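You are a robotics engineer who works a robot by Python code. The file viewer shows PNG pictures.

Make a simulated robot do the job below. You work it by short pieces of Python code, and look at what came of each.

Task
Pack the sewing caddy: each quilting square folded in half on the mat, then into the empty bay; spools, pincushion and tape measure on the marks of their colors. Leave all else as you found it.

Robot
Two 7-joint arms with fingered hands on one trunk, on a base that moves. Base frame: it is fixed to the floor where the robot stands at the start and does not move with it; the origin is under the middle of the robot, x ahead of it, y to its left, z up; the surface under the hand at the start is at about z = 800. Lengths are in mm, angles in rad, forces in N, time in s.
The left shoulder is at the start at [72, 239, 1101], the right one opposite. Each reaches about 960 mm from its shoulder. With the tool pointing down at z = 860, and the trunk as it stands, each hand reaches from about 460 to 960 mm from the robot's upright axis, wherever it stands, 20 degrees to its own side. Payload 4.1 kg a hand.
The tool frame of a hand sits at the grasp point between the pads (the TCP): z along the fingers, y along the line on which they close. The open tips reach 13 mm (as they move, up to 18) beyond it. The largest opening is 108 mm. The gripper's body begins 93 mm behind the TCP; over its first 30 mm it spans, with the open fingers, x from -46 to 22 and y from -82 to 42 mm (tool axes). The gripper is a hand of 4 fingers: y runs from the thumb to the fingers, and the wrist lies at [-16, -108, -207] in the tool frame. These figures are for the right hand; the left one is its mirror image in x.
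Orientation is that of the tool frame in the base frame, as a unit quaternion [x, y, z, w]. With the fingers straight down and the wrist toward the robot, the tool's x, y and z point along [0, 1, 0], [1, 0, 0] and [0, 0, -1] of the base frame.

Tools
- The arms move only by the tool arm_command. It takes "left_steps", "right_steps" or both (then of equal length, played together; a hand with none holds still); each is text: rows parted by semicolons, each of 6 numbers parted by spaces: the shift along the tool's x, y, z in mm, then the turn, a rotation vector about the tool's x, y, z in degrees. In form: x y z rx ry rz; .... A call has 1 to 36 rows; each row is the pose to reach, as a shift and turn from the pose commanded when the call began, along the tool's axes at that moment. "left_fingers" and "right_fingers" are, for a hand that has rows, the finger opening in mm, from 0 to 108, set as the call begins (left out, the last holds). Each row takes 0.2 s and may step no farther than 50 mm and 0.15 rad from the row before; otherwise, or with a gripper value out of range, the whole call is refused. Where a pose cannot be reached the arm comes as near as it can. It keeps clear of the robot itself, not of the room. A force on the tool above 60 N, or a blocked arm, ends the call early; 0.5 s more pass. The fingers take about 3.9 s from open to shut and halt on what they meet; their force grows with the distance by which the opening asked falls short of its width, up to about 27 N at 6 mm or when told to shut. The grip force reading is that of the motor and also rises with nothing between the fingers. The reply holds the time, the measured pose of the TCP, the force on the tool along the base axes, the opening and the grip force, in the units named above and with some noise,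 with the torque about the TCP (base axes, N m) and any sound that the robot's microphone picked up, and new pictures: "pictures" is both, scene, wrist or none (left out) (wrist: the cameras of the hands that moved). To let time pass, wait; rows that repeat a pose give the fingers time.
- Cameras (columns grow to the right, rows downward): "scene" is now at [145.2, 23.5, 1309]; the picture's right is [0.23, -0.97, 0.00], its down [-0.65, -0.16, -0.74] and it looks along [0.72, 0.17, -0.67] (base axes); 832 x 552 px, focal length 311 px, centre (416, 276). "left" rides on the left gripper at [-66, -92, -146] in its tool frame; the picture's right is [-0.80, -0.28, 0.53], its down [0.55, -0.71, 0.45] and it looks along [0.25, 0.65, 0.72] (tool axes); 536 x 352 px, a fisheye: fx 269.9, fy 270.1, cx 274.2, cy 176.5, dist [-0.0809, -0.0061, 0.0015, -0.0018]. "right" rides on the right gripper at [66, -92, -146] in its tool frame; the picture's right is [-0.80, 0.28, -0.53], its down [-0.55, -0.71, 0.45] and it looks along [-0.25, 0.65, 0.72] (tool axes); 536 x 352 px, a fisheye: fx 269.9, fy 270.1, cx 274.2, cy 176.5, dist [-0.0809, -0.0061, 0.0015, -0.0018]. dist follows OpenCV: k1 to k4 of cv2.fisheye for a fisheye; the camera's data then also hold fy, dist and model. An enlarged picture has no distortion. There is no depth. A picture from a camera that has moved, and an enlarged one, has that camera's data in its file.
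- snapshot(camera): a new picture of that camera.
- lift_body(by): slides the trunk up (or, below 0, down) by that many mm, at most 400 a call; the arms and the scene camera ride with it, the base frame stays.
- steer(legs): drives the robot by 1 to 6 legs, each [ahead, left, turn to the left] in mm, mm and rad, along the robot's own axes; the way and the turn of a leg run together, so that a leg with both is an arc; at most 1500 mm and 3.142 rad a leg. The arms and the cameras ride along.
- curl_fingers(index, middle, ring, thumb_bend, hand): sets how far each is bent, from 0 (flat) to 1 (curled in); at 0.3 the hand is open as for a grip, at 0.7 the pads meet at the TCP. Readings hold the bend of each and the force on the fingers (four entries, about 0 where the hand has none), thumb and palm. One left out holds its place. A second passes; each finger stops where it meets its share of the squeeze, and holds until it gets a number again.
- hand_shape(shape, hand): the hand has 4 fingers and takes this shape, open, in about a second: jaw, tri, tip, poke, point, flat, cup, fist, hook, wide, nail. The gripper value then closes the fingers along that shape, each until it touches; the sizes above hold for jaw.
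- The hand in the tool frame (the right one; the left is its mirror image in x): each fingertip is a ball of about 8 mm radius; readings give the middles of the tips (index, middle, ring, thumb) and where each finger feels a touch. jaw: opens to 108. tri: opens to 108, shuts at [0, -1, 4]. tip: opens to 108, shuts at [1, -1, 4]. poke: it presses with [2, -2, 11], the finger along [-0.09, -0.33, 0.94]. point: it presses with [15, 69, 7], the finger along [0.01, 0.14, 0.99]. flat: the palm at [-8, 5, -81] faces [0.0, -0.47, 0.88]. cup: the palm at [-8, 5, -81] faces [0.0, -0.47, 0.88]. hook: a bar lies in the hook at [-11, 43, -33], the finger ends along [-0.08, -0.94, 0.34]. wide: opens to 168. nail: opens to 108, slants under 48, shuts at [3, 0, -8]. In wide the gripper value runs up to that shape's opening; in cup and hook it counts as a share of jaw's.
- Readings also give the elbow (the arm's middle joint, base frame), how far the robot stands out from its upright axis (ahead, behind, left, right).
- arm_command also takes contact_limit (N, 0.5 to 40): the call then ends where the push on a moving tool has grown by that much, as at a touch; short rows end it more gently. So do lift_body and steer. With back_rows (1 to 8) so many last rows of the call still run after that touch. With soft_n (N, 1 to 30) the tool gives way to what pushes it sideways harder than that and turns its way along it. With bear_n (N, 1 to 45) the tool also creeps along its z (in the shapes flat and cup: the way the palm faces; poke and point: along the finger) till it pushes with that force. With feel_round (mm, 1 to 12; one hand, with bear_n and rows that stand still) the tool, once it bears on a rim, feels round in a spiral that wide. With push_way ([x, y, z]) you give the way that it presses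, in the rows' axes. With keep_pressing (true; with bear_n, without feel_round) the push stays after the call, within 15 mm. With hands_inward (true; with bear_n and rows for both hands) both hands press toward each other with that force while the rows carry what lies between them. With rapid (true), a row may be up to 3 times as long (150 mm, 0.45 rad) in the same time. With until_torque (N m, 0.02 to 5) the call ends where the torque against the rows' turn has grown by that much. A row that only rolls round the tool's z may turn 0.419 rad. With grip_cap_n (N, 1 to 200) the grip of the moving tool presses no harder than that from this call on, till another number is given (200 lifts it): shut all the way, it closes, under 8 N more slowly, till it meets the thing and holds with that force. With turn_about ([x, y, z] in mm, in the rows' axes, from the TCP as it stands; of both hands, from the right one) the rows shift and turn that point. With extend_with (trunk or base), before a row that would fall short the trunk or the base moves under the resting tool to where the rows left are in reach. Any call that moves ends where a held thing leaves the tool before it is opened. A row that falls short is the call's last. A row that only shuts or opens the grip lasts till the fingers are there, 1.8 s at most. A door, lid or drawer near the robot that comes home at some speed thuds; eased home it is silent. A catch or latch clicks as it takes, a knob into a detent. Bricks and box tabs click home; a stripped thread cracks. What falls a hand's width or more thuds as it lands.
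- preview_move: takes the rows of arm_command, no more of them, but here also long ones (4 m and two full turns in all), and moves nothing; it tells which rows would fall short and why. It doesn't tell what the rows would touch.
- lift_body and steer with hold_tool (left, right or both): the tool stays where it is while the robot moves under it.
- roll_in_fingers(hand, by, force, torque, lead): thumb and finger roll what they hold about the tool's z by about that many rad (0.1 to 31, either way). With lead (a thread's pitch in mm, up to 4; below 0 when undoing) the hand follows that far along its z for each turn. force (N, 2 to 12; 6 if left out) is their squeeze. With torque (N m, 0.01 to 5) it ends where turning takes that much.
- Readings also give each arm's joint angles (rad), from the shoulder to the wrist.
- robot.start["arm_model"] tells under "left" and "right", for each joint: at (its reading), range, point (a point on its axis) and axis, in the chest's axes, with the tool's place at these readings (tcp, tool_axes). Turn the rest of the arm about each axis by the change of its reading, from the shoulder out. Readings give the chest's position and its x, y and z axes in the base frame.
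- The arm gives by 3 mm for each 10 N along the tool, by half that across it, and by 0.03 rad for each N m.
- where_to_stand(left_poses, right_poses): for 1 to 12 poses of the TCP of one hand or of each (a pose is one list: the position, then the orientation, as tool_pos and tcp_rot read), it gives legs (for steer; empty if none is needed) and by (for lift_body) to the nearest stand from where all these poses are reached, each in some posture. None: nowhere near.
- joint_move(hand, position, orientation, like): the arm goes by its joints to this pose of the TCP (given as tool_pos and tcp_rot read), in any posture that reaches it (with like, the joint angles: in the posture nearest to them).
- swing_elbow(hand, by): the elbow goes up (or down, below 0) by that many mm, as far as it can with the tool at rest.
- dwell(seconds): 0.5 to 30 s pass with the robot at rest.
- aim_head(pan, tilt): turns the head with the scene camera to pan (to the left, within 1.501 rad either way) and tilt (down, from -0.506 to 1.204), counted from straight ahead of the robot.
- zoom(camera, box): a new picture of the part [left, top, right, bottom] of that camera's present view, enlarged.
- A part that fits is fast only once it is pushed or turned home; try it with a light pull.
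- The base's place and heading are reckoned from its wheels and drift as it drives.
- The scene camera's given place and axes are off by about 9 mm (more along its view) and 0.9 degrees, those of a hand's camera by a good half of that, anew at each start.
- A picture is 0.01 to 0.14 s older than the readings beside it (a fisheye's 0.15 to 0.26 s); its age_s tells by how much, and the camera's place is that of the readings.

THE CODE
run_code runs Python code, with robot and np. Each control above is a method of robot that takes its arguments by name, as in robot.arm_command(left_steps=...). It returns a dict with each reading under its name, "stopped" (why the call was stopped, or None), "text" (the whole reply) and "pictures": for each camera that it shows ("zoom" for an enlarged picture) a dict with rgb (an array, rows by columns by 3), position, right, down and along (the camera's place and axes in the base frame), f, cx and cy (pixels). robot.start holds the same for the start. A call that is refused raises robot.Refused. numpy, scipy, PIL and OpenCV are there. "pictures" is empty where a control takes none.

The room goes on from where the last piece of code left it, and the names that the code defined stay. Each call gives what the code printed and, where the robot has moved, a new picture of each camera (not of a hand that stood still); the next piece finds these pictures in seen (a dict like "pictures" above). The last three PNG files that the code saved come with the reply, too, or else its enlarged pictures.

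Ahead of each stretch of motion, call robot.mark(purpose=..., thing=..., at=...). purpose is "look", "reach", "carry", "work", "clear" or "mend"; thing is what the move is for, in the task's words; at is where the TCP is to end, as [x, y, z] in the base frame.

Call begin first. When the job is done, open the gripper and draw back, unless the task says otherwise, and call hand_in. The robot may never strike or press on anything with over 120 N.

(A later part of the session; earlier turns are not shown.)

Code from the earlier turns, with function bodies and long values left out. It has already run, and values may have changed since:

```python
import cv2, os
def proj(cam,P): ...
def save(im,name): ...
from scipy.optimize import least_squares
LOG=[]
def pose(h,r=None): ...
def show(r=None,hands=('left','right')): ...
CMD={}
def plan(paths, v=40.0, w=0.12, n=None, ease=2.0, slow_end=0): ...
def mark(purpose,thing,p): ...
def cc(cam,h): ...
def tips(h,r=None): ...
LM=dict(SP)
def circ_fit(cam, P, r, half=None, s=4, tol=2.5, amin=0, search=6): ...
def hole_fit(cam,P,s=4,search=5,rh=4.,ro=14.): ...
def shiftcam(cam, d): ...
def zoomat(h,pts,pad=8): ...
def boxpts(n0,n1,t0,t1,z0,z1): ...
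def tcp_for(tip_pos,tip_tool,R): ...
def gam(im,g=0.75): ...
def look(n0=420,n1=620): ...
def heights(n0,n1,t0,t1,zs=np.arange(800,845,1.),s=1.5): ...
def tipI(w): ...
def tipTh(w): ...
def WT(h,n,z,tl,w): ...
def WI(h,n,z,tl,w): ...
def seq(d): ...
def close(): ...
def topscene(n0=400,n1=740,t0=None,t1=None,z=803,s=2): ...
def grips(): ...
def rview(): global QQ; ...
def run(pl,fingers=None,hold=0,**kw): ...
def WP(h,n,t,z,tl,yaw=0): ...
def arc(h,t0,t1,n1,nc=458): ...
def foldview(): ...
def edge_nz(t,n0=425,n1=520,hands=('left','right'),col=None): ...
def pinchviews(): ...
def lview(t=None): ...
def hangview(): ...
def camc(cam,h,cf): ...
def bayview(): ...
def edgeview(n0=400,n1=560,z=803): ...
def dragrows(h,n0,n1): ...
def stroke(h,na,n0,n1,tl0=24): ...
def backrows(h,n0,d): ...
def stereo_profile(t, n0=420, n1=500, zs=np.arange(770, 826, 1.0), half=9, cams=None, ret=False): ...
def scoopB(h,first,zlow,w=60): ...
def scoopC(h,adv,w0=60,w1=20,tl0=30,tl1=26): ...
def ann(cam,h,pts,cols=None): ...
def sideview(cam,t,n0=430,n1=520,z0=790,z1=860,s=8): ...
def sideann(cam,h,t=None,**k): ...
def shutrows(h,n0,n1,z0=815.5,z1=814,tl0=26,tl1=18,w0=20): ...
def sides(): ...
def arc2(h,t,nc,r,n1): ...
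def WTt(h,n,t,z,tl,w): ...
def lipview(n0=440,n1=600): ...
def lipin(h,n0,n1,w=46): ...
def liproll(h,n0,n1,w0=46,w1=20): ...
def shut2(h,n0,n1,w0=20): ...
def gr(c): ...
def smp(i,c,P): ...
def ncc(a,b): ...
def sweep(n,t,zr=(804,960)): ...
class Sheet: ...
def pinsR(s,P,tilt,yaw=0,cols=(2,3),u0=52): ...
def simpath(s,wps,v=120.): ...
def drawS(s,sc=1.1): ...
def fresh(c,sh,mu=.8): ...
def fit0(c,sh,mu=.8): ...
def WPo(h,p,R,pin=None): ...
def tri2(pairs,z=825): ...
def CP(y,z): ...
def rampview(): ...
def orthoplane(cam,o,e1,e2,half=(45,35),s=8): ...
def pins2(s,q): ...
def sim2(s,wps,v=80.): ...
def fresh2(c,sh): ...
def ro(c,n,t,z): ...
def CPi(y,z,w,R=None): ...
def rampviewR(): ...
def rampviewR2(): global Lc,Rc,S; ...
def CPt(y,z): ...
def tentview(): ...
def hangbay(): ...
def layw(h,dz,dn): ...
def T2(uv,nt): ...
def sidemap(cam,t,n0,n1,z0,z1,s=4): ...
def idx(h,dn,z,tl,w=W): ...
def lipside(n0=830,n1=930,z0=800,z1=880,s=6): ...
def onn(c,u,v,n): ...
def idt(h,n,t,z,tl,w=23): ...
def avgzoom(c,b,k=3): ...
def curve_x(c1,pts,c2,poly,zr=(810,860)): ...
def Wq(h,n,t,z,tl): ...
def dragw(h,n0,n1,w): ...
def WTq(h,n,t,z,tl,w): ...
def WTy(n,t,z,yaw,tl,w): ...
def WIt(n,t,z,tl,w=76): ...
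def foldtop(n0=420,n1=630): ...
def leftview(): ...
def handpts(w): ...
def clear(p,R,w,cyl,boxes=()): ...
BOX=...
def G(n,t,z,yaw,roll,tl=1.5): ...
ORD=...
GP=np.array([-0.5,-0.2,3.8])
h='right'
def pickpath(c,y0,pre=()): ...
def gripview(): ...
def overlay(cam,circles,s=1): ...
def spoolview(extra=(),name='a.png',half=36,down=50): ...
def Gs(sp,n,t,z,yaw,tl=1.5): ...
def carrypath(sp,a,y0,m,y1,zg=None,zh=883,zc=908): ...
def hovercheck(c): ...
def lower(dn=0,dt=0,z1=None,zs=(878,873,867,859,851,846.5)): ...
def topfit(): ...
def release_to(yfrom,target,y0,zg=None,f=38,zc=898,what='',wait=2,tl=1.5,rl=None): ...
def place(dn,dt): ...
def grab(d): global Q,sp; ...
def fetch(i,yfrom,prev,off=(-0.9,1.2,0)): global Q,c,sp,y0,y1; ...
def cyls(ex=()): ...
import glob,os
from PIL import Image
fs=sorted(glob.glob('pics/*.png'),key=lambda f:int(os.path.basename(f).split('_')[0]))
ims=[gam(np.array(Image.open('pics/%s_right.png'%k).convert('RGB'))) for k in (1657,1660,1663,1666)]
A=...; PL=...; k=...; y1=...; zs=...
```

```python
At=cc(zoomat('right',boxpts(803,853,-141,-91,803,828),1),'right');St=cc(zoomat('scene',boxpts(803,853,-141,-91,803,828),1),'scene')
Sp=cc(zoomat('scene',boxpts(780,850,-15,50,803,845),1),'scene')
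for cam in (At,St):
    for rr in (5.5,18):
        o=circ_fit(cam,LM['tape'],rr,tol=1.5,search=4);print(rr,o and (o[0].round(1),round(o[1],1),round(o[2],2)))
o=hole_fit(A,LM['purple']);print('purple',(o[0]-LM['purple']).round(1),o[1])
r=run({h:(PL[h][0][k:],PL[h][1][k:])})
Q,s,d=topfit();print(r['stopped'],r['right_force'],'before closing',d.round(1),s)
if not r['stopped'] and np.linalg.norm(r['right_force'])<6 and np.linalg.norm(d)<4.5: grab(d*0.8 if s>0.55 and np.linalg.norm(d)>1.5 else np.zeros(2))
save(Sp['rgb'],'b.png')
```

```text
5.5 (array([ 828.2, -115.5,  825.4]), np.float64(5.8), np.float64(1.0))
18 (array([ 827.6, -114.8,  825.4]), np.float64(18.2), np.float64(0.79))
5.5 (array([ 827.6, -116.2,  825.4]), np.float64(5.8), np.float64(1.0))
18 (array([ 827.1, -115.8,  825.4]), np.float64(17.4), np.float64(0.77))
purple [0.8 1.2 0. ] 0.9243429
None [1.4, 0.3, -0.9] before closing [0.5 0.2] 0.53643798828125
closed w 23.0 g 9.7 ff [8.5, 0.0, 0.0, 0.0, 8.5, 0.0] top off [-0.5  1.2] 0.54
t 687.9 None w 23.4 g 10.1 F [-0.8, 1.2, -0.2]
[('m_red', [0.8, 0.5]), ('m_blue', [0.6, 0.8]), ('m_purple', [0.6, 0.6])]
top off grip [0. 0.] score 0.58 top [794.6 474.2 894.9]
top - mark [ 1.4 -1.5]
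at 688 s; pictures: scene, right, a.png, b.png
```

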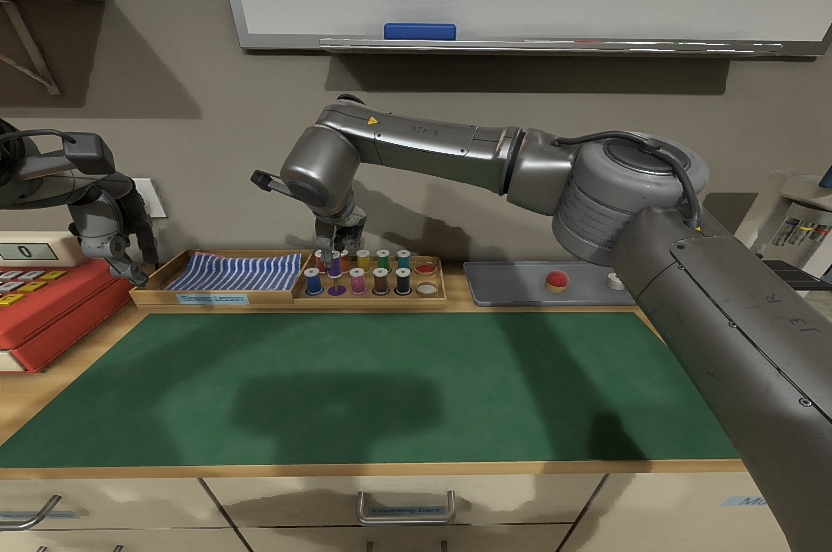

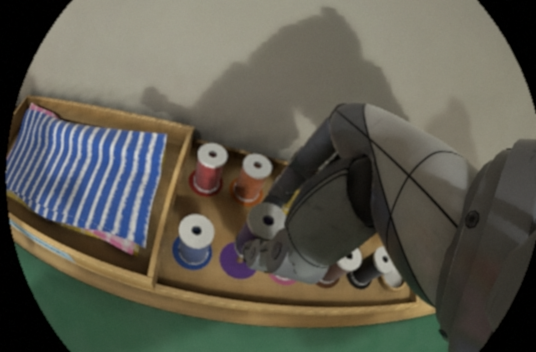

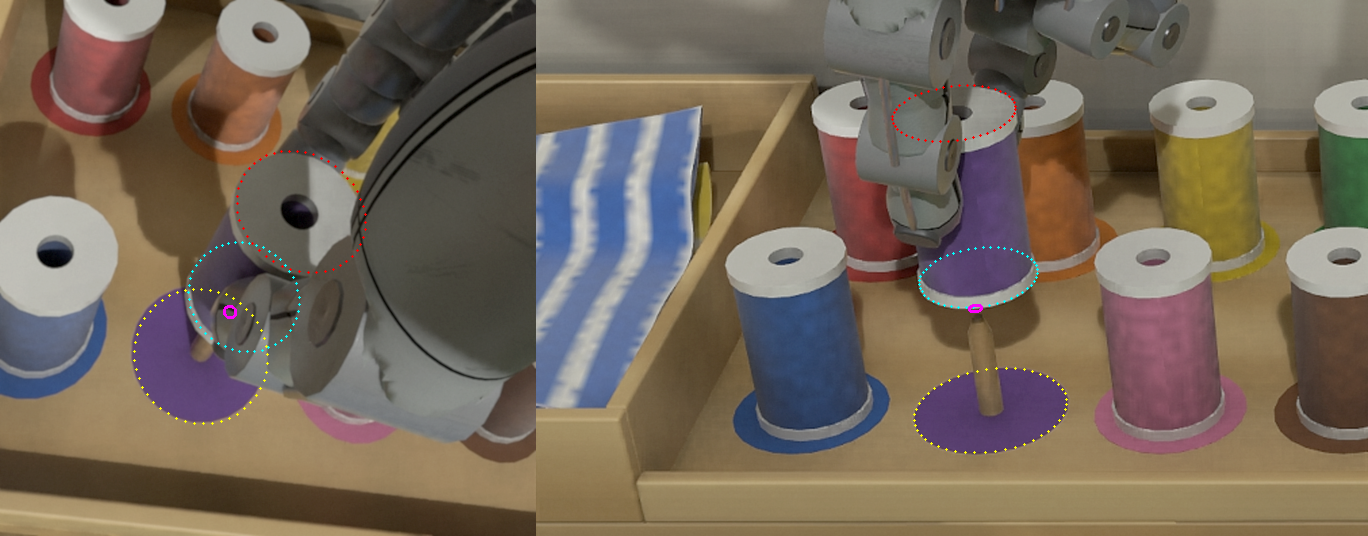

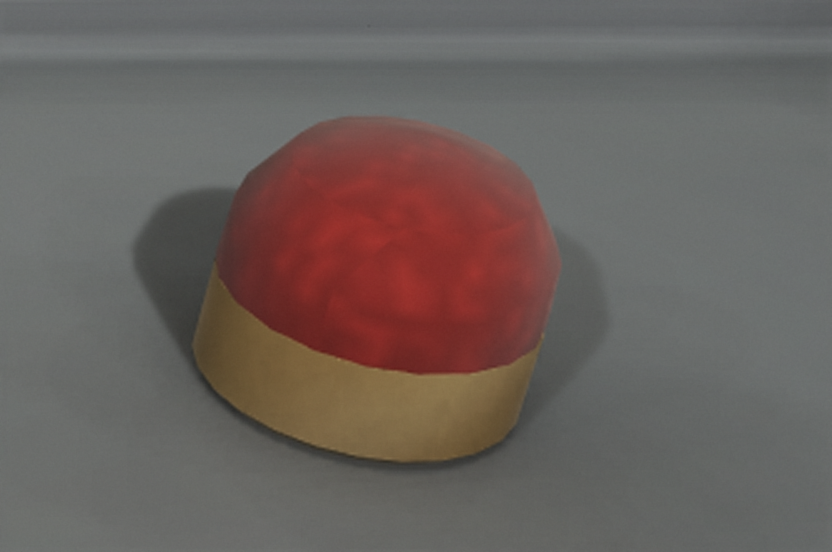

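```python
bot=[(194,348),(215,390),(270,430),(340,454),(410,462),(470,456),(505,438)]
topb=[(216,265),(235,300),(275,332),(340,360),(420,373),(490,370),(540,345)]
sil=[(216,262),(232,205),(246,174),(280,147),(315,124),(350,116),(400,120),(470,140),(520,165),(534,182),(548,222),(561,262),(546,330)]
def f(x):
    n,t,r_,hb=x;a=np.linspace(0,2*np.pi,1440);res=[]
    for pts,z in((bot,803.4),(topb,803.4+hb)):
        U=proj(Sp,np.stack([n+r_*np.cos(a),t+r_*np.sin(a),np.full(len(a),z)],-1))
        res+=[np.hypot(*(U-np.array(q)).T).min() for q in pts]
    return res
o=least_squares(f,[808,18,21,14],diff_step=1e-4);print(o.x.round(2),np.round(o.fun,1))
PN,PT,PR,HB=o.x
# largest radius at each height that stays inside the outline
hull=np.array(sil+bot[::-1],np.float32);hull=cv2.convexHull(hull)
a=np.linspace(0,2*np.pi,90)
for hh in range(12,44,2):
    best=0
    for r_ in np.arange(1,24,0.1):
        U=proj(Sp,np.stack([PN+r_*np.cos(a),PT+r_*np.sin(a),np.full(len(a),803.4+hh)],-1))
        if min(cv2.pointPolygonTest(hull,(float(u),float(v)),True) for u,v in U)>-2: best=r_
        else: break
    print(hh,round(best,1),end=' | ')
print()
```

```text
[819.8  16.4  21.9  14.7] [0.6 0.4 1.2 0.3 1.  0.3 0.4 0.6 0.2 0.7 0.7 1.5 0.6 1.3]
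12 21.9 | 14 21.9 | 16 21.9 | 18 21.9 | 20 21.8 | 22 21.6 | 24 21.5 | 26 20.6 | 28 19.5 | 30 18.5 | 32 17.4 | 34 14.6 | 36 10.8 | 38 7.0 | 40 3.2 | 42 0 | 
at 688 s; pictures: none, as the robot has not moved
```

```python
LM['pin']=np.array([PN,PT,803.4]);LM['c_red']=np.array([874,292.6,820.]);LM['c_white']=np.array([794.2,292.3,820.])
CY={k[2:]:(v[0],v[1],14,856.7) for k,v in LM.items() if k.startswith('m_')}
for yy in range(-70,-19,10):
    print('pin',yy,[(round(float(a),1),b) for a,b in (clear(*G(874,292.6,811.7+20,yy,rl),w,CY,[]) for rl in (15,8) for w in (42,54))],[(round(float(a),1),b) for a,b in (clear(*G(874,292.6,811.7+20,yy,15),w,{},BOX) for w in (42,54))])
CY2=dict(CY);CY2['pin']=(874,292.6,22,838);CY2['pin2']=(874,292.6,15,849)
for yy in range(-50,31,10):
    print('tape',yy,[(round(float(a),1),b) for a,b in (clear(*G(794.2,292.3,811.7+17.5,yy,rl),w,CY2,BOX) for rl in (15,8) for w in (35,48))])
for yy in range(-60,1,10):
    print('tape pick',yy,clear(*G(828,-115.5,803.4+17.5,yy,15),50,{},[('micro',(690,-400,800),(926,-220,1100))]))
```

```text
pin -70 [(-1.0, 'teal'), (-3.7, 'teal'), (-2.9, 'teal'), (-4.5, 'teal')] [(2.1, 'rightwall'), (1.7, 'rightwall')]
pin -60 [(4.2, 'teal'), (1.8, 'teal'), (3.5, 'teal'), (1.9, 'teal')] [(3.0, 'rightwall'), (1.7, 'rightwall')]
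pin -50 [(8.8, 'teal'), (7.7, 'teal'), (8.9, 'teal'), (7.8, 'teal')] [(4.7, 'rightwall'), (2.4, 'rightwall')]
pin -40 [(11.3, 'wall'), (9.1, 'wall'), (8.3, 'wall'), (6.1, 'wall')] [(7.4, 'rightwall'), (4.7, 'rightwall')]
pin -30 [(6.1, 'wall'), (3.6, 'wall'), (3.8, 'wall'), (1.3, 'wall')] [(6.1, 'wall'), (3.6, 'wall')]
pin -20 [(2.0, 'wall'), (-0.7, 'wall'), (0.4, 'wall'), (-2.3, 'wall')] [(2.0, 'wall'), (-0.7, 'wall')]
tape -50 [(4.8, 'rightwall'), (1.2, 'rightwall'), (4.7, 'rightwall'), (1.1, 'rightwall')]
tape -40 [(7.6, 'rightwall'), (4.1, 'rightwall'), (7.5, 'rightwall'), (4.0, 'rightwall')]
tape -30 [(10.8, 'rightwall'), (8.1, 'rightwall'), (10.9, 'rightwall'), (8.0, 'rightwall')]
tape -20 [(12.2, 'nearwall'), (7.4, 'nearwall'), (12.5, 'nearwall'), (7.4, 'nearwall')]
tape -10 [(11.3, 'nearwall'), (6.0, 'nearwall'), (11.5, 'nearwall'), (6.0, 'nearwall')]
tape 0 [(11.2, 'nearwall'), (5.5, 'nearwall'), (11.2, 'nearwall'), (5.4, 'nearwall')]
tape 10 [(11.7, 'nearwall'), (5.8, 'nearwall'), (11.7, 'nearwall'), (5.8, 'nearwall')]
tape 20 [(12.9, 'nearwall'), (7.0, 'nearwall'), (12.8, 'nearwall'), (7.0, 'nearwall')]
tape 30 [(9.8, 'rightwall'), (7.0, 'rightwall'), (10.0, 'rightwall'), (6.9, 'rightwall')]
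tape pick -60 (np.float64(32.63874217777763), 'micro')
tape pick -50 (np.float64(25.227468271013777), 'micro')
tape pick -40 (np.float64(19.829851705315946), 'micro')
tape pick -30 (np.float64(16.60989632870718), 'micro')
tape pick -20 (np.float64(15.665438855929665), 'micro')
tape pick -10 (np.float64(0.6456070942101917), 'micro')
tape pick 0 (np.float64(-20.030905015091918), 'micro')
at 688 s; pictures: none, as the robot has not moved
```

```python
if place(-0.4,1.3):
    yfrom=y1;c,y0,y1='pincushion',-32,-40;HG=20
    PL=release_to(yfrom,LM['pin']+[-0.8,1.5,0],y0,zg=803.4+HG)
    zs=[(p+R@GP)[2] for p,R in zip(*PL[h])];k=max(i for i,z in enumerate(zs) if z>860)+1
    print(np.round(zs,0),k)
    mark('reach','pincushion',PL[h][0][-1])
    r=run({h:(PL[h][0][:k],PL[h][1][:k])},fingers=58);show()
    def pinC(P,col=(0,255,255)): return [(P,21.9,col),(P+[0,0,14.7],21.9,(255,255,0))]
    bx=boxpts(785,855,-19,51,803,850)
    A=cc(zoomat('right',bx,1),'right');B=cc(zoomat('scene',bx,1),'scene')
    save(np.hstack([overlay(A,pinC(LM['pin'])),overlay(B,pinC(LM['pin']))[8:544]]),'a.png')
```

```text
placed purple None F [0.3, 0.5, -1.1] grip z 844.7 shift in hand [0.2 0. ] 0.58 0.57
[845. 845. 856. 885. 896. 898. 899. 900. 900. 900. 899. 898. 897. 893. 885. 860. 840. 827. 823.] 15
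t 695.1 stopped None base [100.2 320. ] -0.008 chest z 938.9
left [587.  634.8 990.3] [17.8 10.1 -0.1] F [-0.5 -1.3 -2.1] w 23.6 g 0.0 ff [0.0, 0.0, 0.0, 0.1, 0.1, 0.0] elbow [ 275.3  890.9 1134. ]
    tips [[0.0, 19.0, 4.0], [8.8, -4.0, -50.6], [27.3, -7.4, -60.2], [0.8, -20.3, 3.1]] q [2.15, 1.695, -1.494, 2.187, -1.677, 1.506, -1.913]
right [818.7  32.8 888.6] [-31.3   1.5  14.9] F [-0.   0.2 -1.6] w 58.3 g 0.0 ff [0.1, 0.0, 0.0, 0.1, 0.0, 0.0] elbow [ 434.8 -188.7 1067. ]
    tips [[0.2, 36.0, 3.4], [-9.8, -4.2, -51.0], [-26.8, -7.8, -59.8], [-4.2, -37.0, 2.5]] q [1.616, 1.267, -1.3, 1.566, -1.862, 1.246, -1.799]
at 695 s; pictures: scene, right, a.png
```

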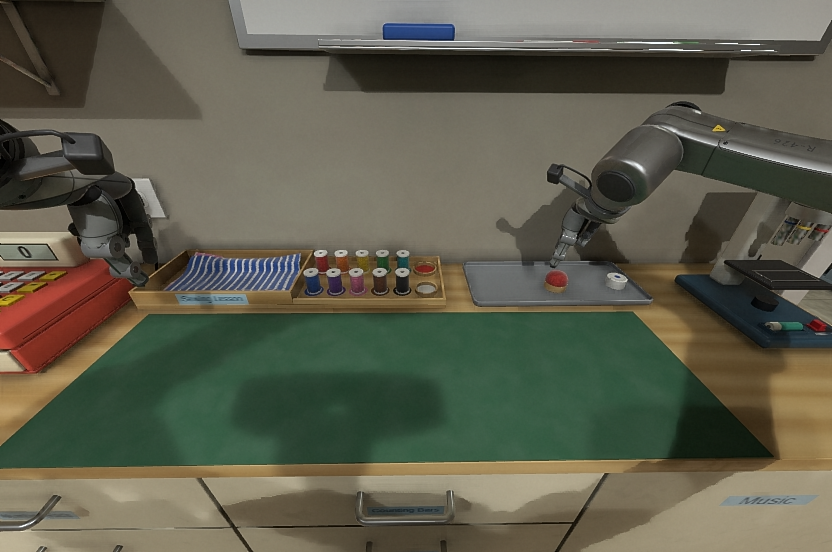

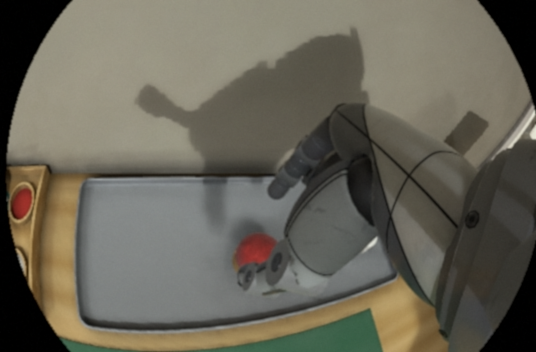

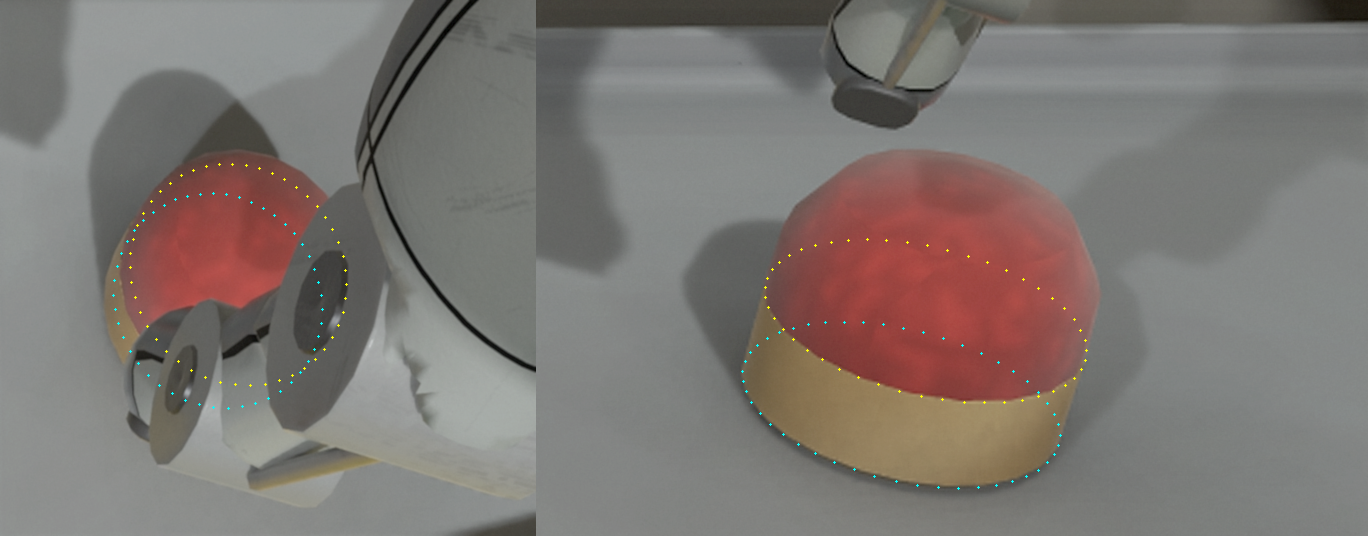

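```python
GPP=np.array([-1.2,-0.2,3.8])
dd=PL[h][1][-1]@(GP-GPP)+[-0.3,0.4,0]
r=run({h:([p+dd for p in PL[h][0][k:]],PL[h][1][k:])})
print(r['stopped'],r['right_force'],tips(h)[[0,3]].round(1))
def pinview(P,extra=(),rr=21.9,hb=14.7,half=38,name='a.png'):
    bx=boxpts(P[0]-half,P[0]+half,P[1]-half,P[1]+half,P[2]-14,P[2]+40)
    A=cc(zoomat('right',bx,1),'right');B=cc(zoomat('scene',bx,1),'scene')
    C=[(P,rr,(0,255,255)),(P+[0,0,hb],rr,(255,255,0))]+list(extra)
    save(np.hstack([overlay(A,C),overlay(B,C)[8:544]]),name);return A,B
if not r['stopped'] and np.linalg.norm(r['right_force'])<6:
    r=run(seq({h:[CMD[h]]*3}),fingers=36,grip_cap_n=10);show()
A,B=pinview(LM['pin'])
```

```text
None [0.0, 1.2, 1.0] [[850.5   0.4 824.6]
 [786.3  35.3 822.5]]
t 698.2 stopped None base [100.2 320. ] -0.008 chest z 939.0
left [586.9 634.8 990.3] [17.8 10.1 -0.1] F [-0.8 -0.9 -2.3] w 23.6 g 0.0 ff [0.1, 0.0, 0.1, 0.0, 0.0, 0.0] elbow [ 275.3  890.9 1134. ]
    tips [[0.0, 19.0, 4.0], [8.8, -4.0, -50.6], [27.3, -7.4, -60.2], [0.8, -20.3, 3.1]] q [2.15, 1.695, -1.494, 2.187, -1.677, 1.506, -1.913]
right [819.4  18.7 827. ] [-32.2   1.5  14.8] F [0.5 1.1 1.1] w 38.2 g 10.1 ff [8.8, 0.0, 0.1, 0.0, 8.6, 0.1] elbow [ 433.3 -197.8 1043. ]
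    tips [[0.8, 26.4, 3.6], [-9.1, -2.5, -60.9], [-27.4, -7.3, -69.4], [-1.4, -28.0, 2.9]] q [1.52, 1.274, -1.325, 1.604, -1.939, 1.164, -1.733]
at 698 s; pictures: scene, right, a.png
```

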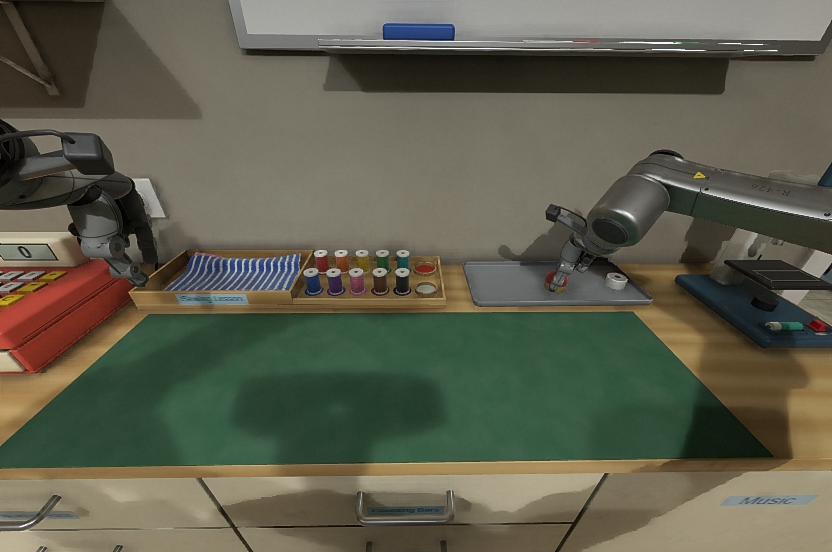

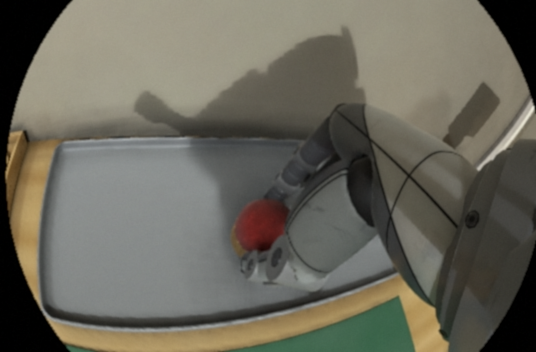

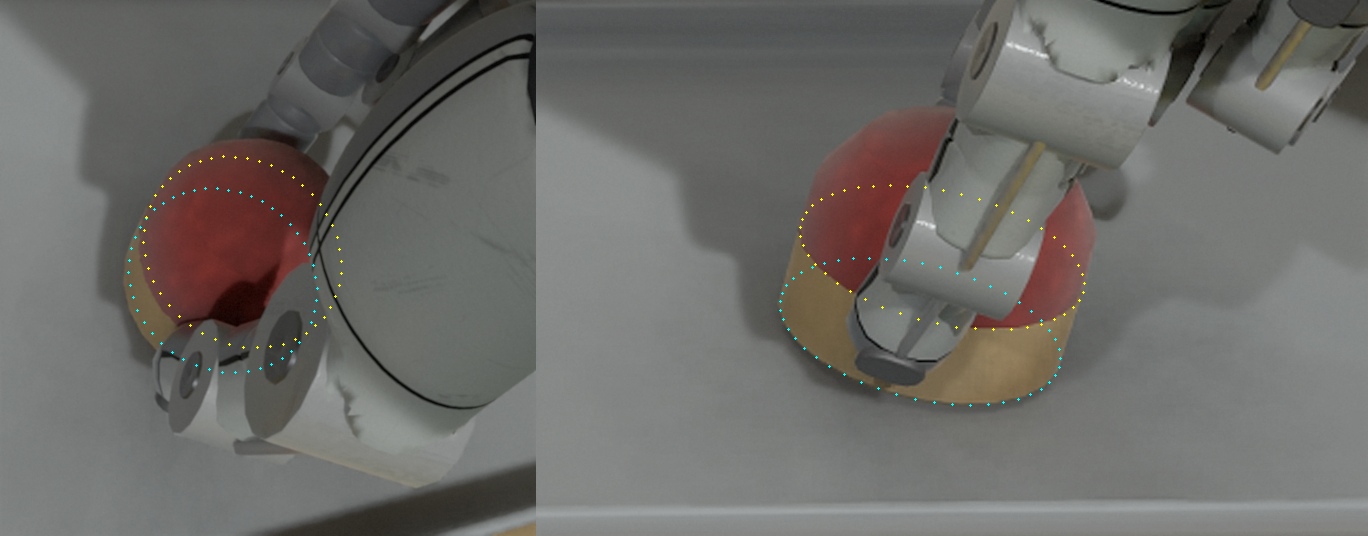

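```python
p,R=pose(h);P0=LM['pin']+[0,1.3,0];sp=R.T@(P0+[0,0,HG]-p);print(sp.round(1))
def carry2(sp,a,y0,m,y1,zg,zh,zc):
    a=np.array(a[:2],float);m=np.array(m[:2],float);d=(m-a)/np.linalg.norm(m-a)
    W=[(a,zg+12,y0),(a+d*4,zc-18,y0),(a+d*30,zc-3,y0+(y1-y0)*.1),((a+m)/2,zc+2,(y0+y1)/2),(m-d*34,zc-1,y0+(y1-y0)*.92),(m-d*3,zh+10,y1),(m,zh,y1)]
    return [Gs(sp,q[0],q[1],z,y) for q,z,y in W]
pl=plan({h:carry2(sp,P0,y0,LM['c_red']+[-0.5,0.9,0],y1,803.4+HG,824+HG,868)},v=38,slow_end=3)
print(min(clear(p_,R_,40,CY,BOX) for p_,R_ in zip(*pl[h])),len(pl[h][0]))
mark('carry','pincushion',pl[h][0][-1]);r=run(pl);show()
p,R=pose(h);Pb=p+R@sp-[0,0,HG];print(Pb.round(1))
A,B=pinview(Pb,[(LM['c_red'],23.3,(0,255,0)),(LM['c_red'],26.4,(0,255,0))])
```

```text
[-1.5  0.7  3.3]
(np.float64(12.152681643567917), 'wall') 12
t 701.8 stopped None base [100.2 320. ] -0.008 chest z 939.4
left [586.9 635.7 990. ] [17.9 10.1 -0.2] F [-1.2 -0.9 -1.2] w 23.6 g 0.0 ff [0.1, 0.1, 0.0, 0.0, 0.0, 0.1] elbow [ 275.3  890.9 1135. ]
    tips [[0.0, 19.0, 4.0], [8.8, -4.0, -50.6], [27.3, -7.4, -60.2], [0.8, -20.3, 3.1]] q [2.15, 1.695, -1.494, 2.189, -1.677, 1.508, -1.911]
right [874.6 294.4 846.9] [-40.    1.6  14.9] F [ 1.4  1.1 -1.1] w 40.1 g 10.2 ff [8.9, 0.1, 0.0, 0.1, 8.8, 0.0] elbow [ 561.7   33.  1058. ]
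    tips [[0.8, 26.4, 3.6], [-9.0, -2.3, -63.0], [-26.3, -3.9, -70.8], [-1.4, -28.0, 2.9]] q [1.747, 0.599, -1.367, 1.192, -2.023, 1.456, -1.388]
[874.9 293.4 823.3]
at 702 s; pictures: scene, right, a.png
```

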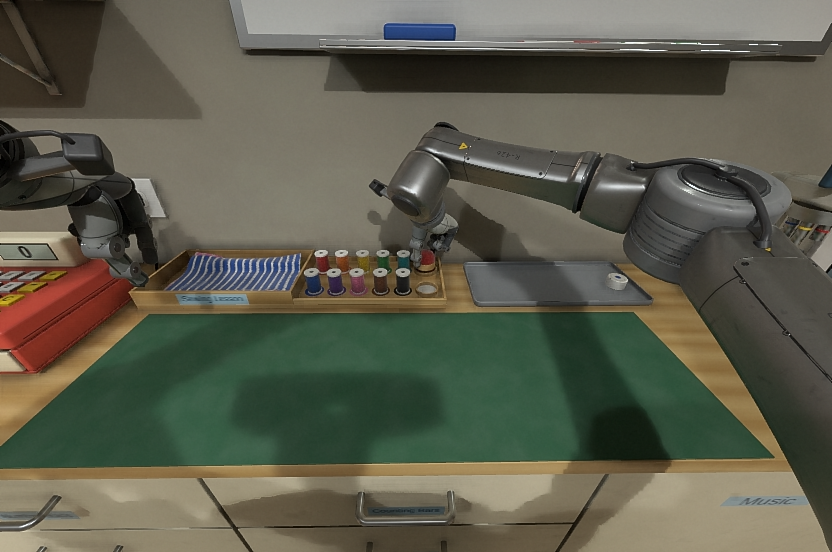

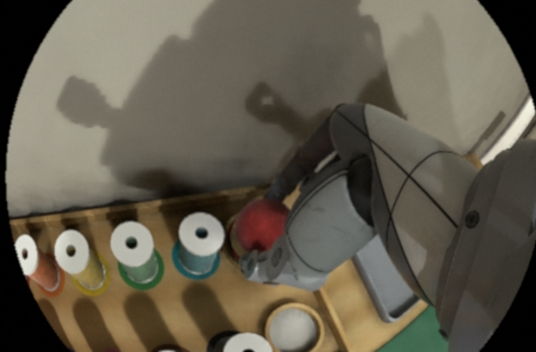

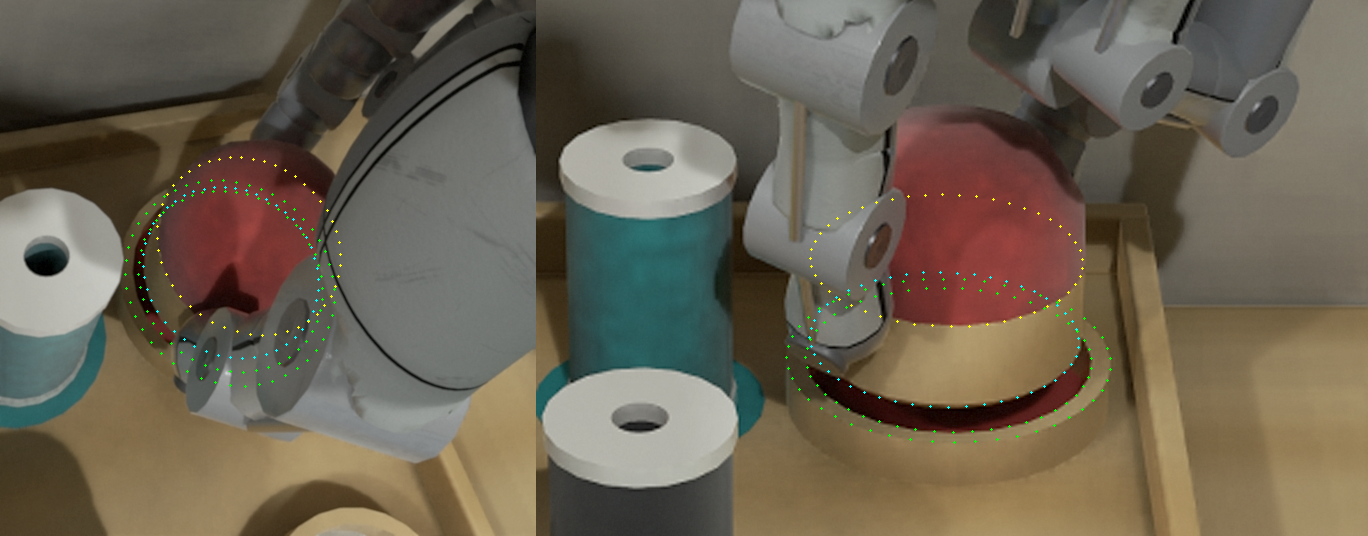

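```python
p0,R=CMD[h];zb=Pb[2]
rows=[(p0+[-0.6,-0.1,z-zb],R) for z in (821.5,818,815,812.4)]
mark('carry','pincushion',rows[-1][0]);r=run(seq({h:rows}),contact_limit=6);show()
p,R=pose(h);Pb=p+R@sp-[0,0,HG];print(Pb.round(1))
A,B=pinview(Pb,[(LM['c_red'],23.3,(0,255,0))])
```

```text
off right [2.2 0.2 1.7]
t 703.1 stopped None base [100.3 320.1] -0.006 chest z 939.5
left [587.1 636.  989.8] [17.9 10.1 -0.2] F [-1.1 -0.9 -1.2] w 23.6 g 0.0 ff [0.0, 0.0, 0.0, 0.0, 0.0, 0.0] elbow [ 275.3  890.9 1135. ]
    tips [[0.0, 19.0, 4.0], [8.8, -4.0, -50.6], [27.3, -7.4, -60.2], [0.8, -20.3, 3.1]] q [2.15, 1.695, -1.494, 2.189, -1.677, 1.508, -1.911]
right [874.8 294.6 838.4] [-40.    1.7  15. ] F [4.1 1.5 3.5] w 40.9 g 9.5 ff [10.5, 0.1, 0.0, 0.0, 8.1, 0.1] elbow [ 563.2   31.3 1054. ]
    tips [[0.9, 26.5, 4.1], [-9.0, -2.3, -63.0], [-26.3, -3.9, -70.8], [-1.5, -26.7, 3.3]] q [1.738, 0.597, -1.372, 1.201, -2.032, 1.445, -1.374]
[875.1 293.6 814.8]
at 703 s; pictures: scene, right, a.png
```

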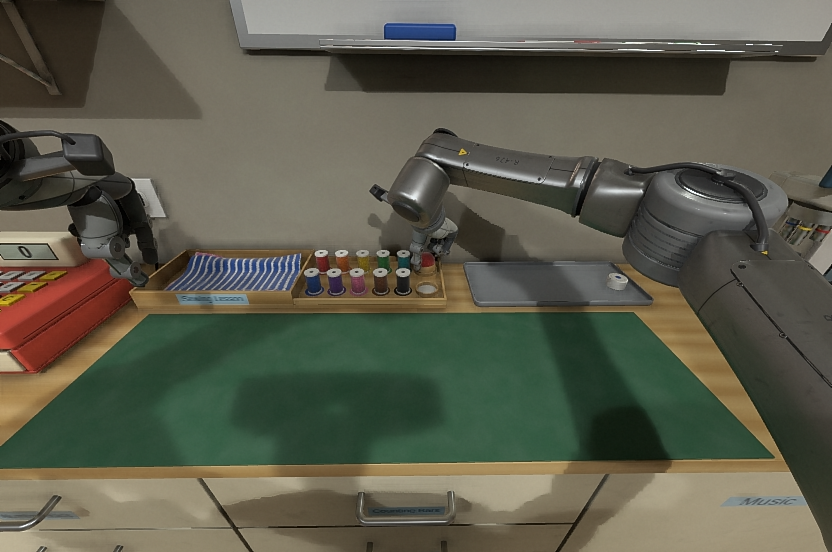

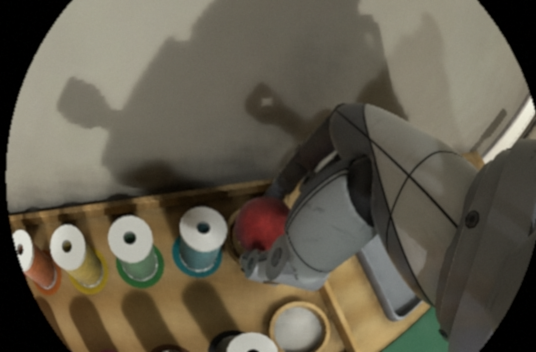

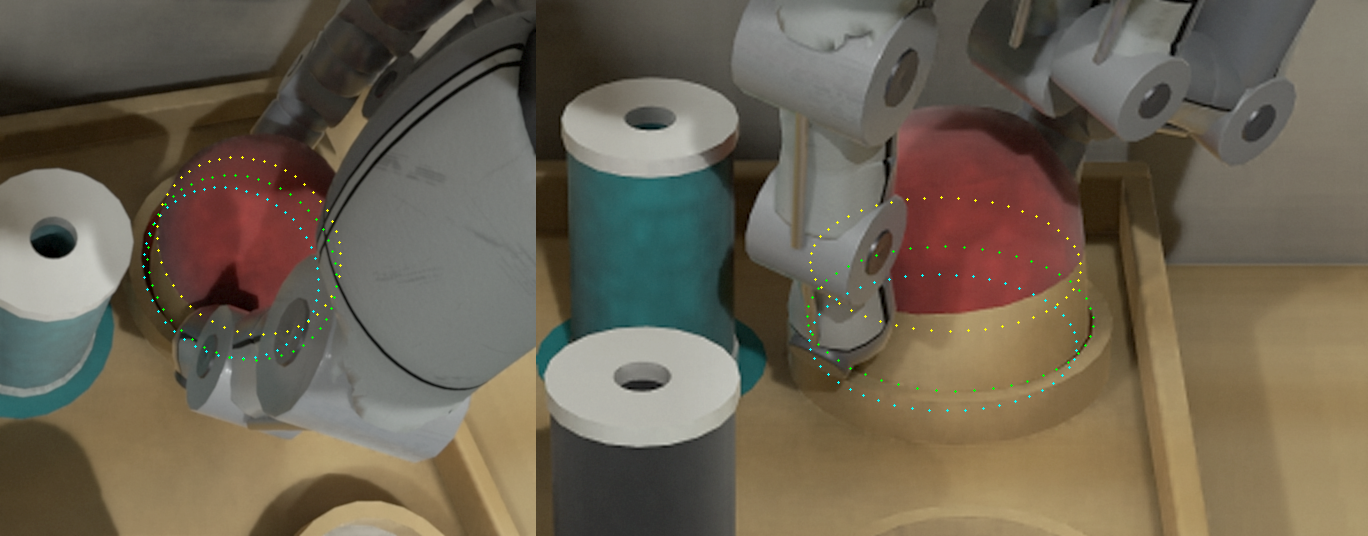

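```python
bx=boxpts(846,902,264,321,812,846)
Z1=cc(zoomat('scene',bx,1),'scene');Z2=cc(zoomat('right',bx,1),'right')
save(gam(Z1['rgb']),'a.png');save(gam(Z2['rgb']),'b.png');print(Z1['rgb'].shape,Z2['rgb'].shape)
print(LOG[-1][2]['right_touch'])
```

```text
(552, 832, 3) (536, 536, 3)
[[0.8, 22.0, 3.2], None, None, [-2.2, -21.2, 2.9]]
at 703 s; pictures: a.png, b.png
```

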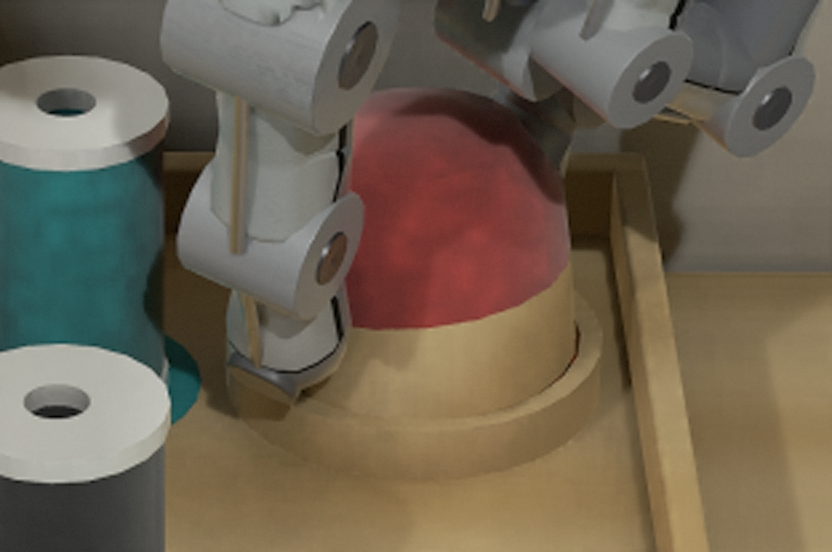

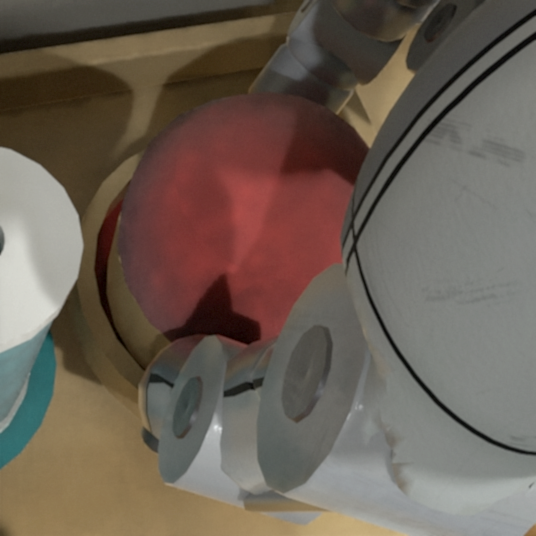

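```python
def circ3(cen,ax,r_,n=720):
    u=np.cross(ax,[0,1,0]);u/=np.linalg.norm(u);v=np.cross(ax,u);a=np.linspace(0,2*np.pi,n,endpoint=False)
    return cen+r_*(np.outer(np.cos(a),u)+np.outer(np.sin(a),v))
# camera offsets from the cup's own rim
rimS_out=[(601,340),(590,375),(550,407),(500,425),(420,432),(350,422)]
rimH_out=[(78,280),(82,220),(105,178),(130,158)];rimH_in=[(94,275),(98,235),(112,200),(102,315),(125,355)]
def dist(cam,P,pts): U=proj(cam,P);return [np.hypot(*(U-np.array(q)).T).min() for q in pts]
up=np.array([0,0,1.])
oS=least_squares(lambda x:dist(Z1,circ3(LM['c_red']+[x[0],x[1],0],up,26.4,2000),rimS_out),[0.1,0.1],diff_step=1e-2,x_scale=1);print('scene cup off',oS.x.round(1),oS.fun.round(1))
oH=least_squares(lambda x:dist(Z2,circ3(LM['c_red']+[x[0],x[1],0],up,26.4,2000),rimH_out)+dist(Z2,circ3(LM['c_red']+[x[0],x[1],0],up,23.3,2000),rimH_in),[0.7,1.],diff_step=1e-2);print('hand cup off',oH.x.round(1),oH.fun.round(1))
S_top=[(355,328),(400,329),(450,324),(500,312),(540,291),(568,265)];S_bot=[(545,388),(565,368),(577,345)]
H_top=[(119,256),(130,290),(150,320),(165,338)];H_bot=[(113,235),(106,275),(112,315),(135,355)]
def f(x):
    cen=x[:3];ax=np.array([x[3],x[4],1.]);ax/=np.linalg.norm(ax);res=[]
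    for cam,off,T_,B_ in((Z1,oS.x,S_top,S_bot),(Z2,oH.x,H_top,H_bot)):
        o_=np.array([off[0],off[1],0]);res+=dist(cam,circ3(cen+o_+ax*14.7,ax,21.9,2000),T_)+dist(cam,circ3(cen+o_,ax,21.9,2000),B_)
    return res
from scipy.optimize import minimize
o=minimize(lambda x:np.sum(np.square(f(x*[1,1,1,.05,.05]))),[873,292,817,2,2],method='Nelder-Mead',options=dict(initial_simplex=np.array([873,292,817,2,2.])+np.vstack([np.zeros(5),np.eye(5)]),maxiter=1500))
x=o.x*[1,1,1,.05,.05];print(x.round(3),np.round(f(x),1))
ax=np.array([x[3],x[4],1.]);ax/=np.linalg.norm(ax);Cb=circ3(x[:3],ax,21.9,24)
print('grip point',(x[:3]+ax*HG).round(1),'told',(p+R@sp).round(1))
for q in Cb[::2]: print(q.round(1),round(np.hypot(*(q-LM['c_red'])[:2]),1))
ims=[]
for cam,off in((Z1,oS.x),(Z2,oH.x)):
    im=gam(cam['rgb']).copy();o_=np.array([off[0],off[1],0])
    for P_,col in((circ3(x[:3]+o_,ax,21.9,60),(0,255,255)),(circ3(x[:3]+o_+ax*14.7,ax,21.9,60),(255,255,0)),(circ3(LM['c_red']+o_,up,23.3,60),(0,255,0))):
        for u,v in proj(cam,P_): cv2.circle(im,(int(round(u)),int(round(v))),1,col,-1)
    ims.append(im[:536])
save(np.hstack(ims),'a.png')
```

```text
scene cup off [-0.6 -0.1] [1.4 0.2 1.2 1.6 0.  2.8]
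hand cup off [0.6 1.5] [3.1 0.2 1.6 0.1 0.2 0.8 0.8 1.1 1.6]
[873.3 291.5 818.6   0.    0.1] [1.2 0.4 0.9 0.1 1.1 0.8 1.4 0.5 0.3 0.6 0.5 0.8 1.3 0.7 0.  0.5 0.4]
grip point [873.8 293.3 838.5] told [875.1 293.6 834.8]
[851.4 291.5 819.2] 22.6
[854.4 280.6 820.1] 23.0
[862.4 272.6 820.7] 23.1
[873.4 269.7 820.7] 22.9
[884.3 272.6 820.1] 22.5
[892.3 280.6 819.2] 21.9
[895.2 291.5 818.1] 21.2
[892.3 302.4 817.1] 20.7
[884.2 310.4 816.6] 20.5
[873.3 313.3 816.6] 20.7
[862.3 310.4 817.2] 21.3
[854.3 302.4 818.1] 22.0
at 703 s; pictures: a.png
```

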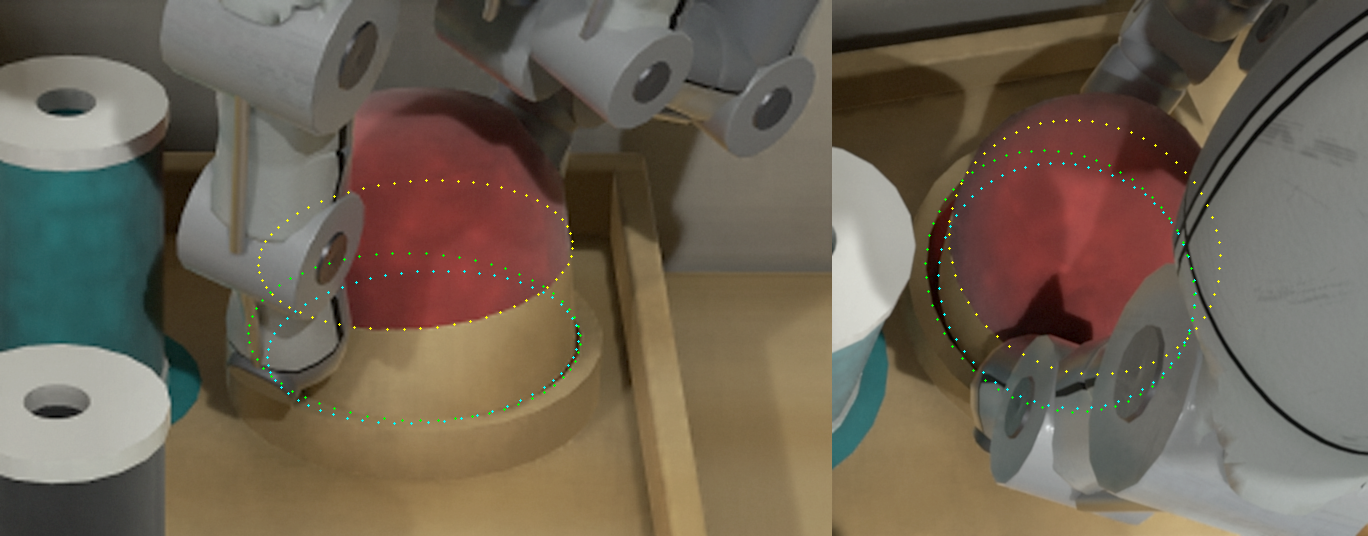

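```python
p0,R=CMD[h]
rows=[(p0+np.array(d),R) for d in ([1.2,0.5,3.0],[1.8,1.4,3.5],[1.8,1.4,2.0],[1.8,1.2,0.5],[1.8,1.0,-1.0])]
mark('mend','pincushion',rows[-1][0]);r=run(seq({h:rows}),contact_limit=6);show()
p,R=pose(h);Pb=p+R@sp-[0,0,HG];print(Pb.round(1))
A,B=pinview(Pb,[(LM['c_red'],23.3,(0,255,0))])
```

```text
t 704.4 stopped None base [100.2 320. ] -0.008 chest z 939.4
left [586.9 635.7 990. ] [17.9 10.1 -0.2] F [-1.1 -0.8 -1.2] w 23.6 g 0.0 ff [0.0, 0.1, 0.1, 0.0, 0.0, 0.0] elbow [ 275.3  890.9 1135. ]
    tips [[0.0, 19.0, 4.0], [8.8, -4.0, -50.6], [27.3, -7.4, -60.2], [0.8, -20.3, 3.1]] q [2.15, 1.695, -1.494, 2.189, -1.677, 1.508, -1.911]
right [875.8 295.4 835.5] [-40.    1.6  14.9] F [ 0.1 -0.2 -1.2] w 40.9 g 9.6 ff [8.4, 0.0, 0.0, 0.0, 8.5, 0.0] elbow [ 563.    33.5 1052. ]
    tips [[0.1, 26.7, 4.1], [-9.0, -2.3, -63.0], [-26.3, -3.9, -70.8], [-2.2, -28.2, 3.2]] q [1.735, 0.592, -1.374, 1.194, -2.032, 1.443, -1.375]
[876.  294.4 811.9]
at 704 s; pictures: scene, a.png
```

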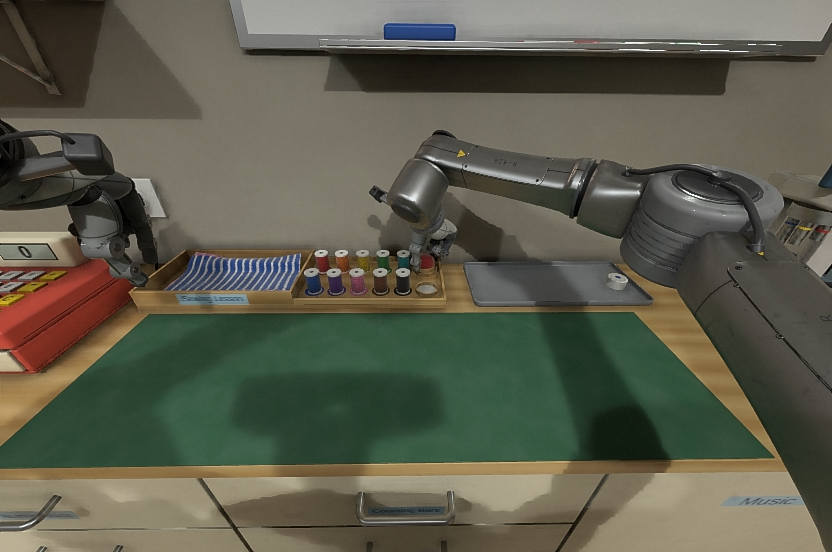

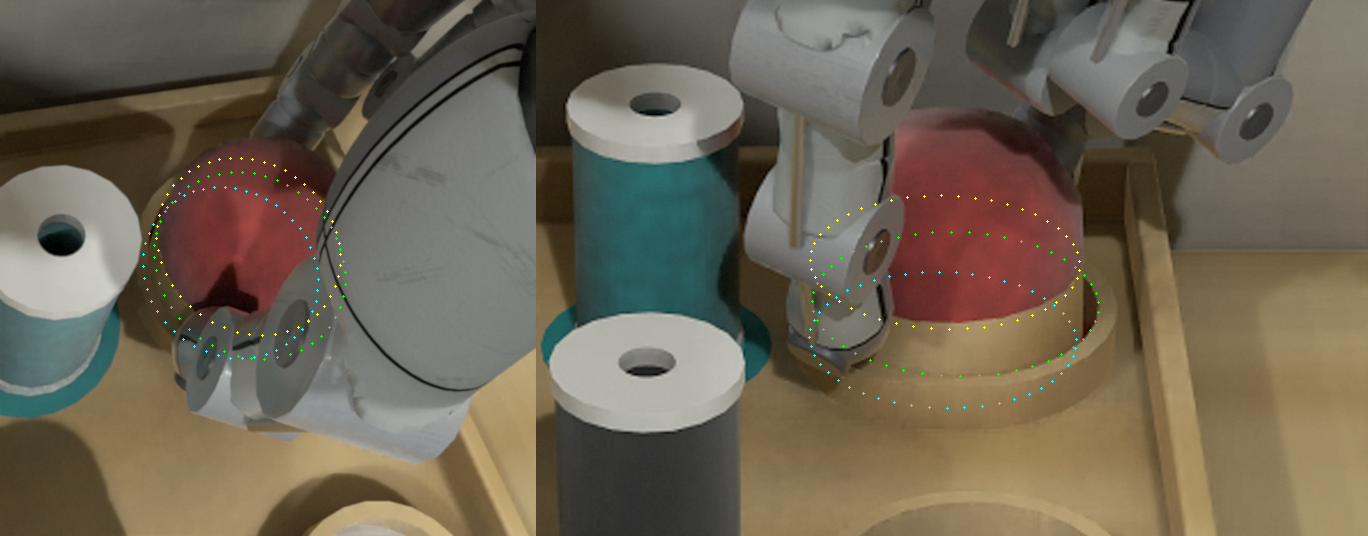

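```python
yfrom=y1;c,y0,y1='tape measure',-30,-24;HG=17
LM['tapeb']=np.array([828.2,-115.5,803.4])
PL=release_to(yfrom,LM['tapeb']+[-0.9,-0.2,0],y0,zg=803.4+HG,zc=886,wait=3)
zs=[(p+R@GP)[2] for p,R in zip(*PL[h])];k=max(i for i,z in enumerate(zs) if z>848)+1
print(np.round(zs,0),k)
mark('clear','pincushion',PL[h][0][4]);mark('reach','tape measure',PL[h][0][-1])
r=run({h:(PL[h][0][:k],PL[h][1][:k])},fingers=52);show()
A,B=pinview(LM['tapeb'],rr=18.5,hb=22,half=40)
o=circ_fit(A,LM['tapeb']+[0,0,22],5.8,tol=1.5,search=4);print(o)
Z1=cc(zoomat('scene',boxpts(765,905,260,325,811,850),1),'scene')
save(overlay(Z1,[(np.array([874,292.6,811.7+14.7]),21.9,(255,255,0))]),'b.png')
```

```text
[832. 832. 832. 842. 871. 884. 886. 887. 888. 888. 888. 887. 885. 882. 877. 856. 836. 824. 820.] 16
t 709.6 stopped None base [100.2 320. ] -0.008 chest z 939.4
left [587.  634.4 990.4] [17.8 10.1 -0.1] F [-0.5  0.  -1.9] w 23.6 g 0.1 ff [0.0, 0.0, 0.0, 0.0, 0.0, 0.0] elbow [ 275.3  890.9 1135. ]
    tips [[0.0, 19.0, 4.0], [8.8, -4.0, -50.6], [27.3, -7.4, -60.2], [0.8, -20.3, 3.1]] q [2.149, 1.695, -1.494, 2.187, -1.677, 1.506, -1.911]
right [ 827.6 -112.6  859.5] [-30.1   1.5  14.9] F [-0.6 -0.4 -2. ] w 52.6 g 0.0 ff [0.1, 0.1, 0.0, 0.0, 0.1, 0.0] elbow [ 382.  -234.2 1041. ]
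    tips [[1.0, 33.0, 3.6], [-9.3, -4.2, -51.2], [-26.9, -7.8, -59.5], [-3.5, -34.2, 2.8]] q [1.433, 1.431, -1.26, 1.391, -1.731, 1.038, -2.171]
(array([ 828. , -114.5,  825.4]), np.float64(5.755517564311393), np.float64(1.0))
at 710 s; pictures: scene, right, a.png, b.png
```

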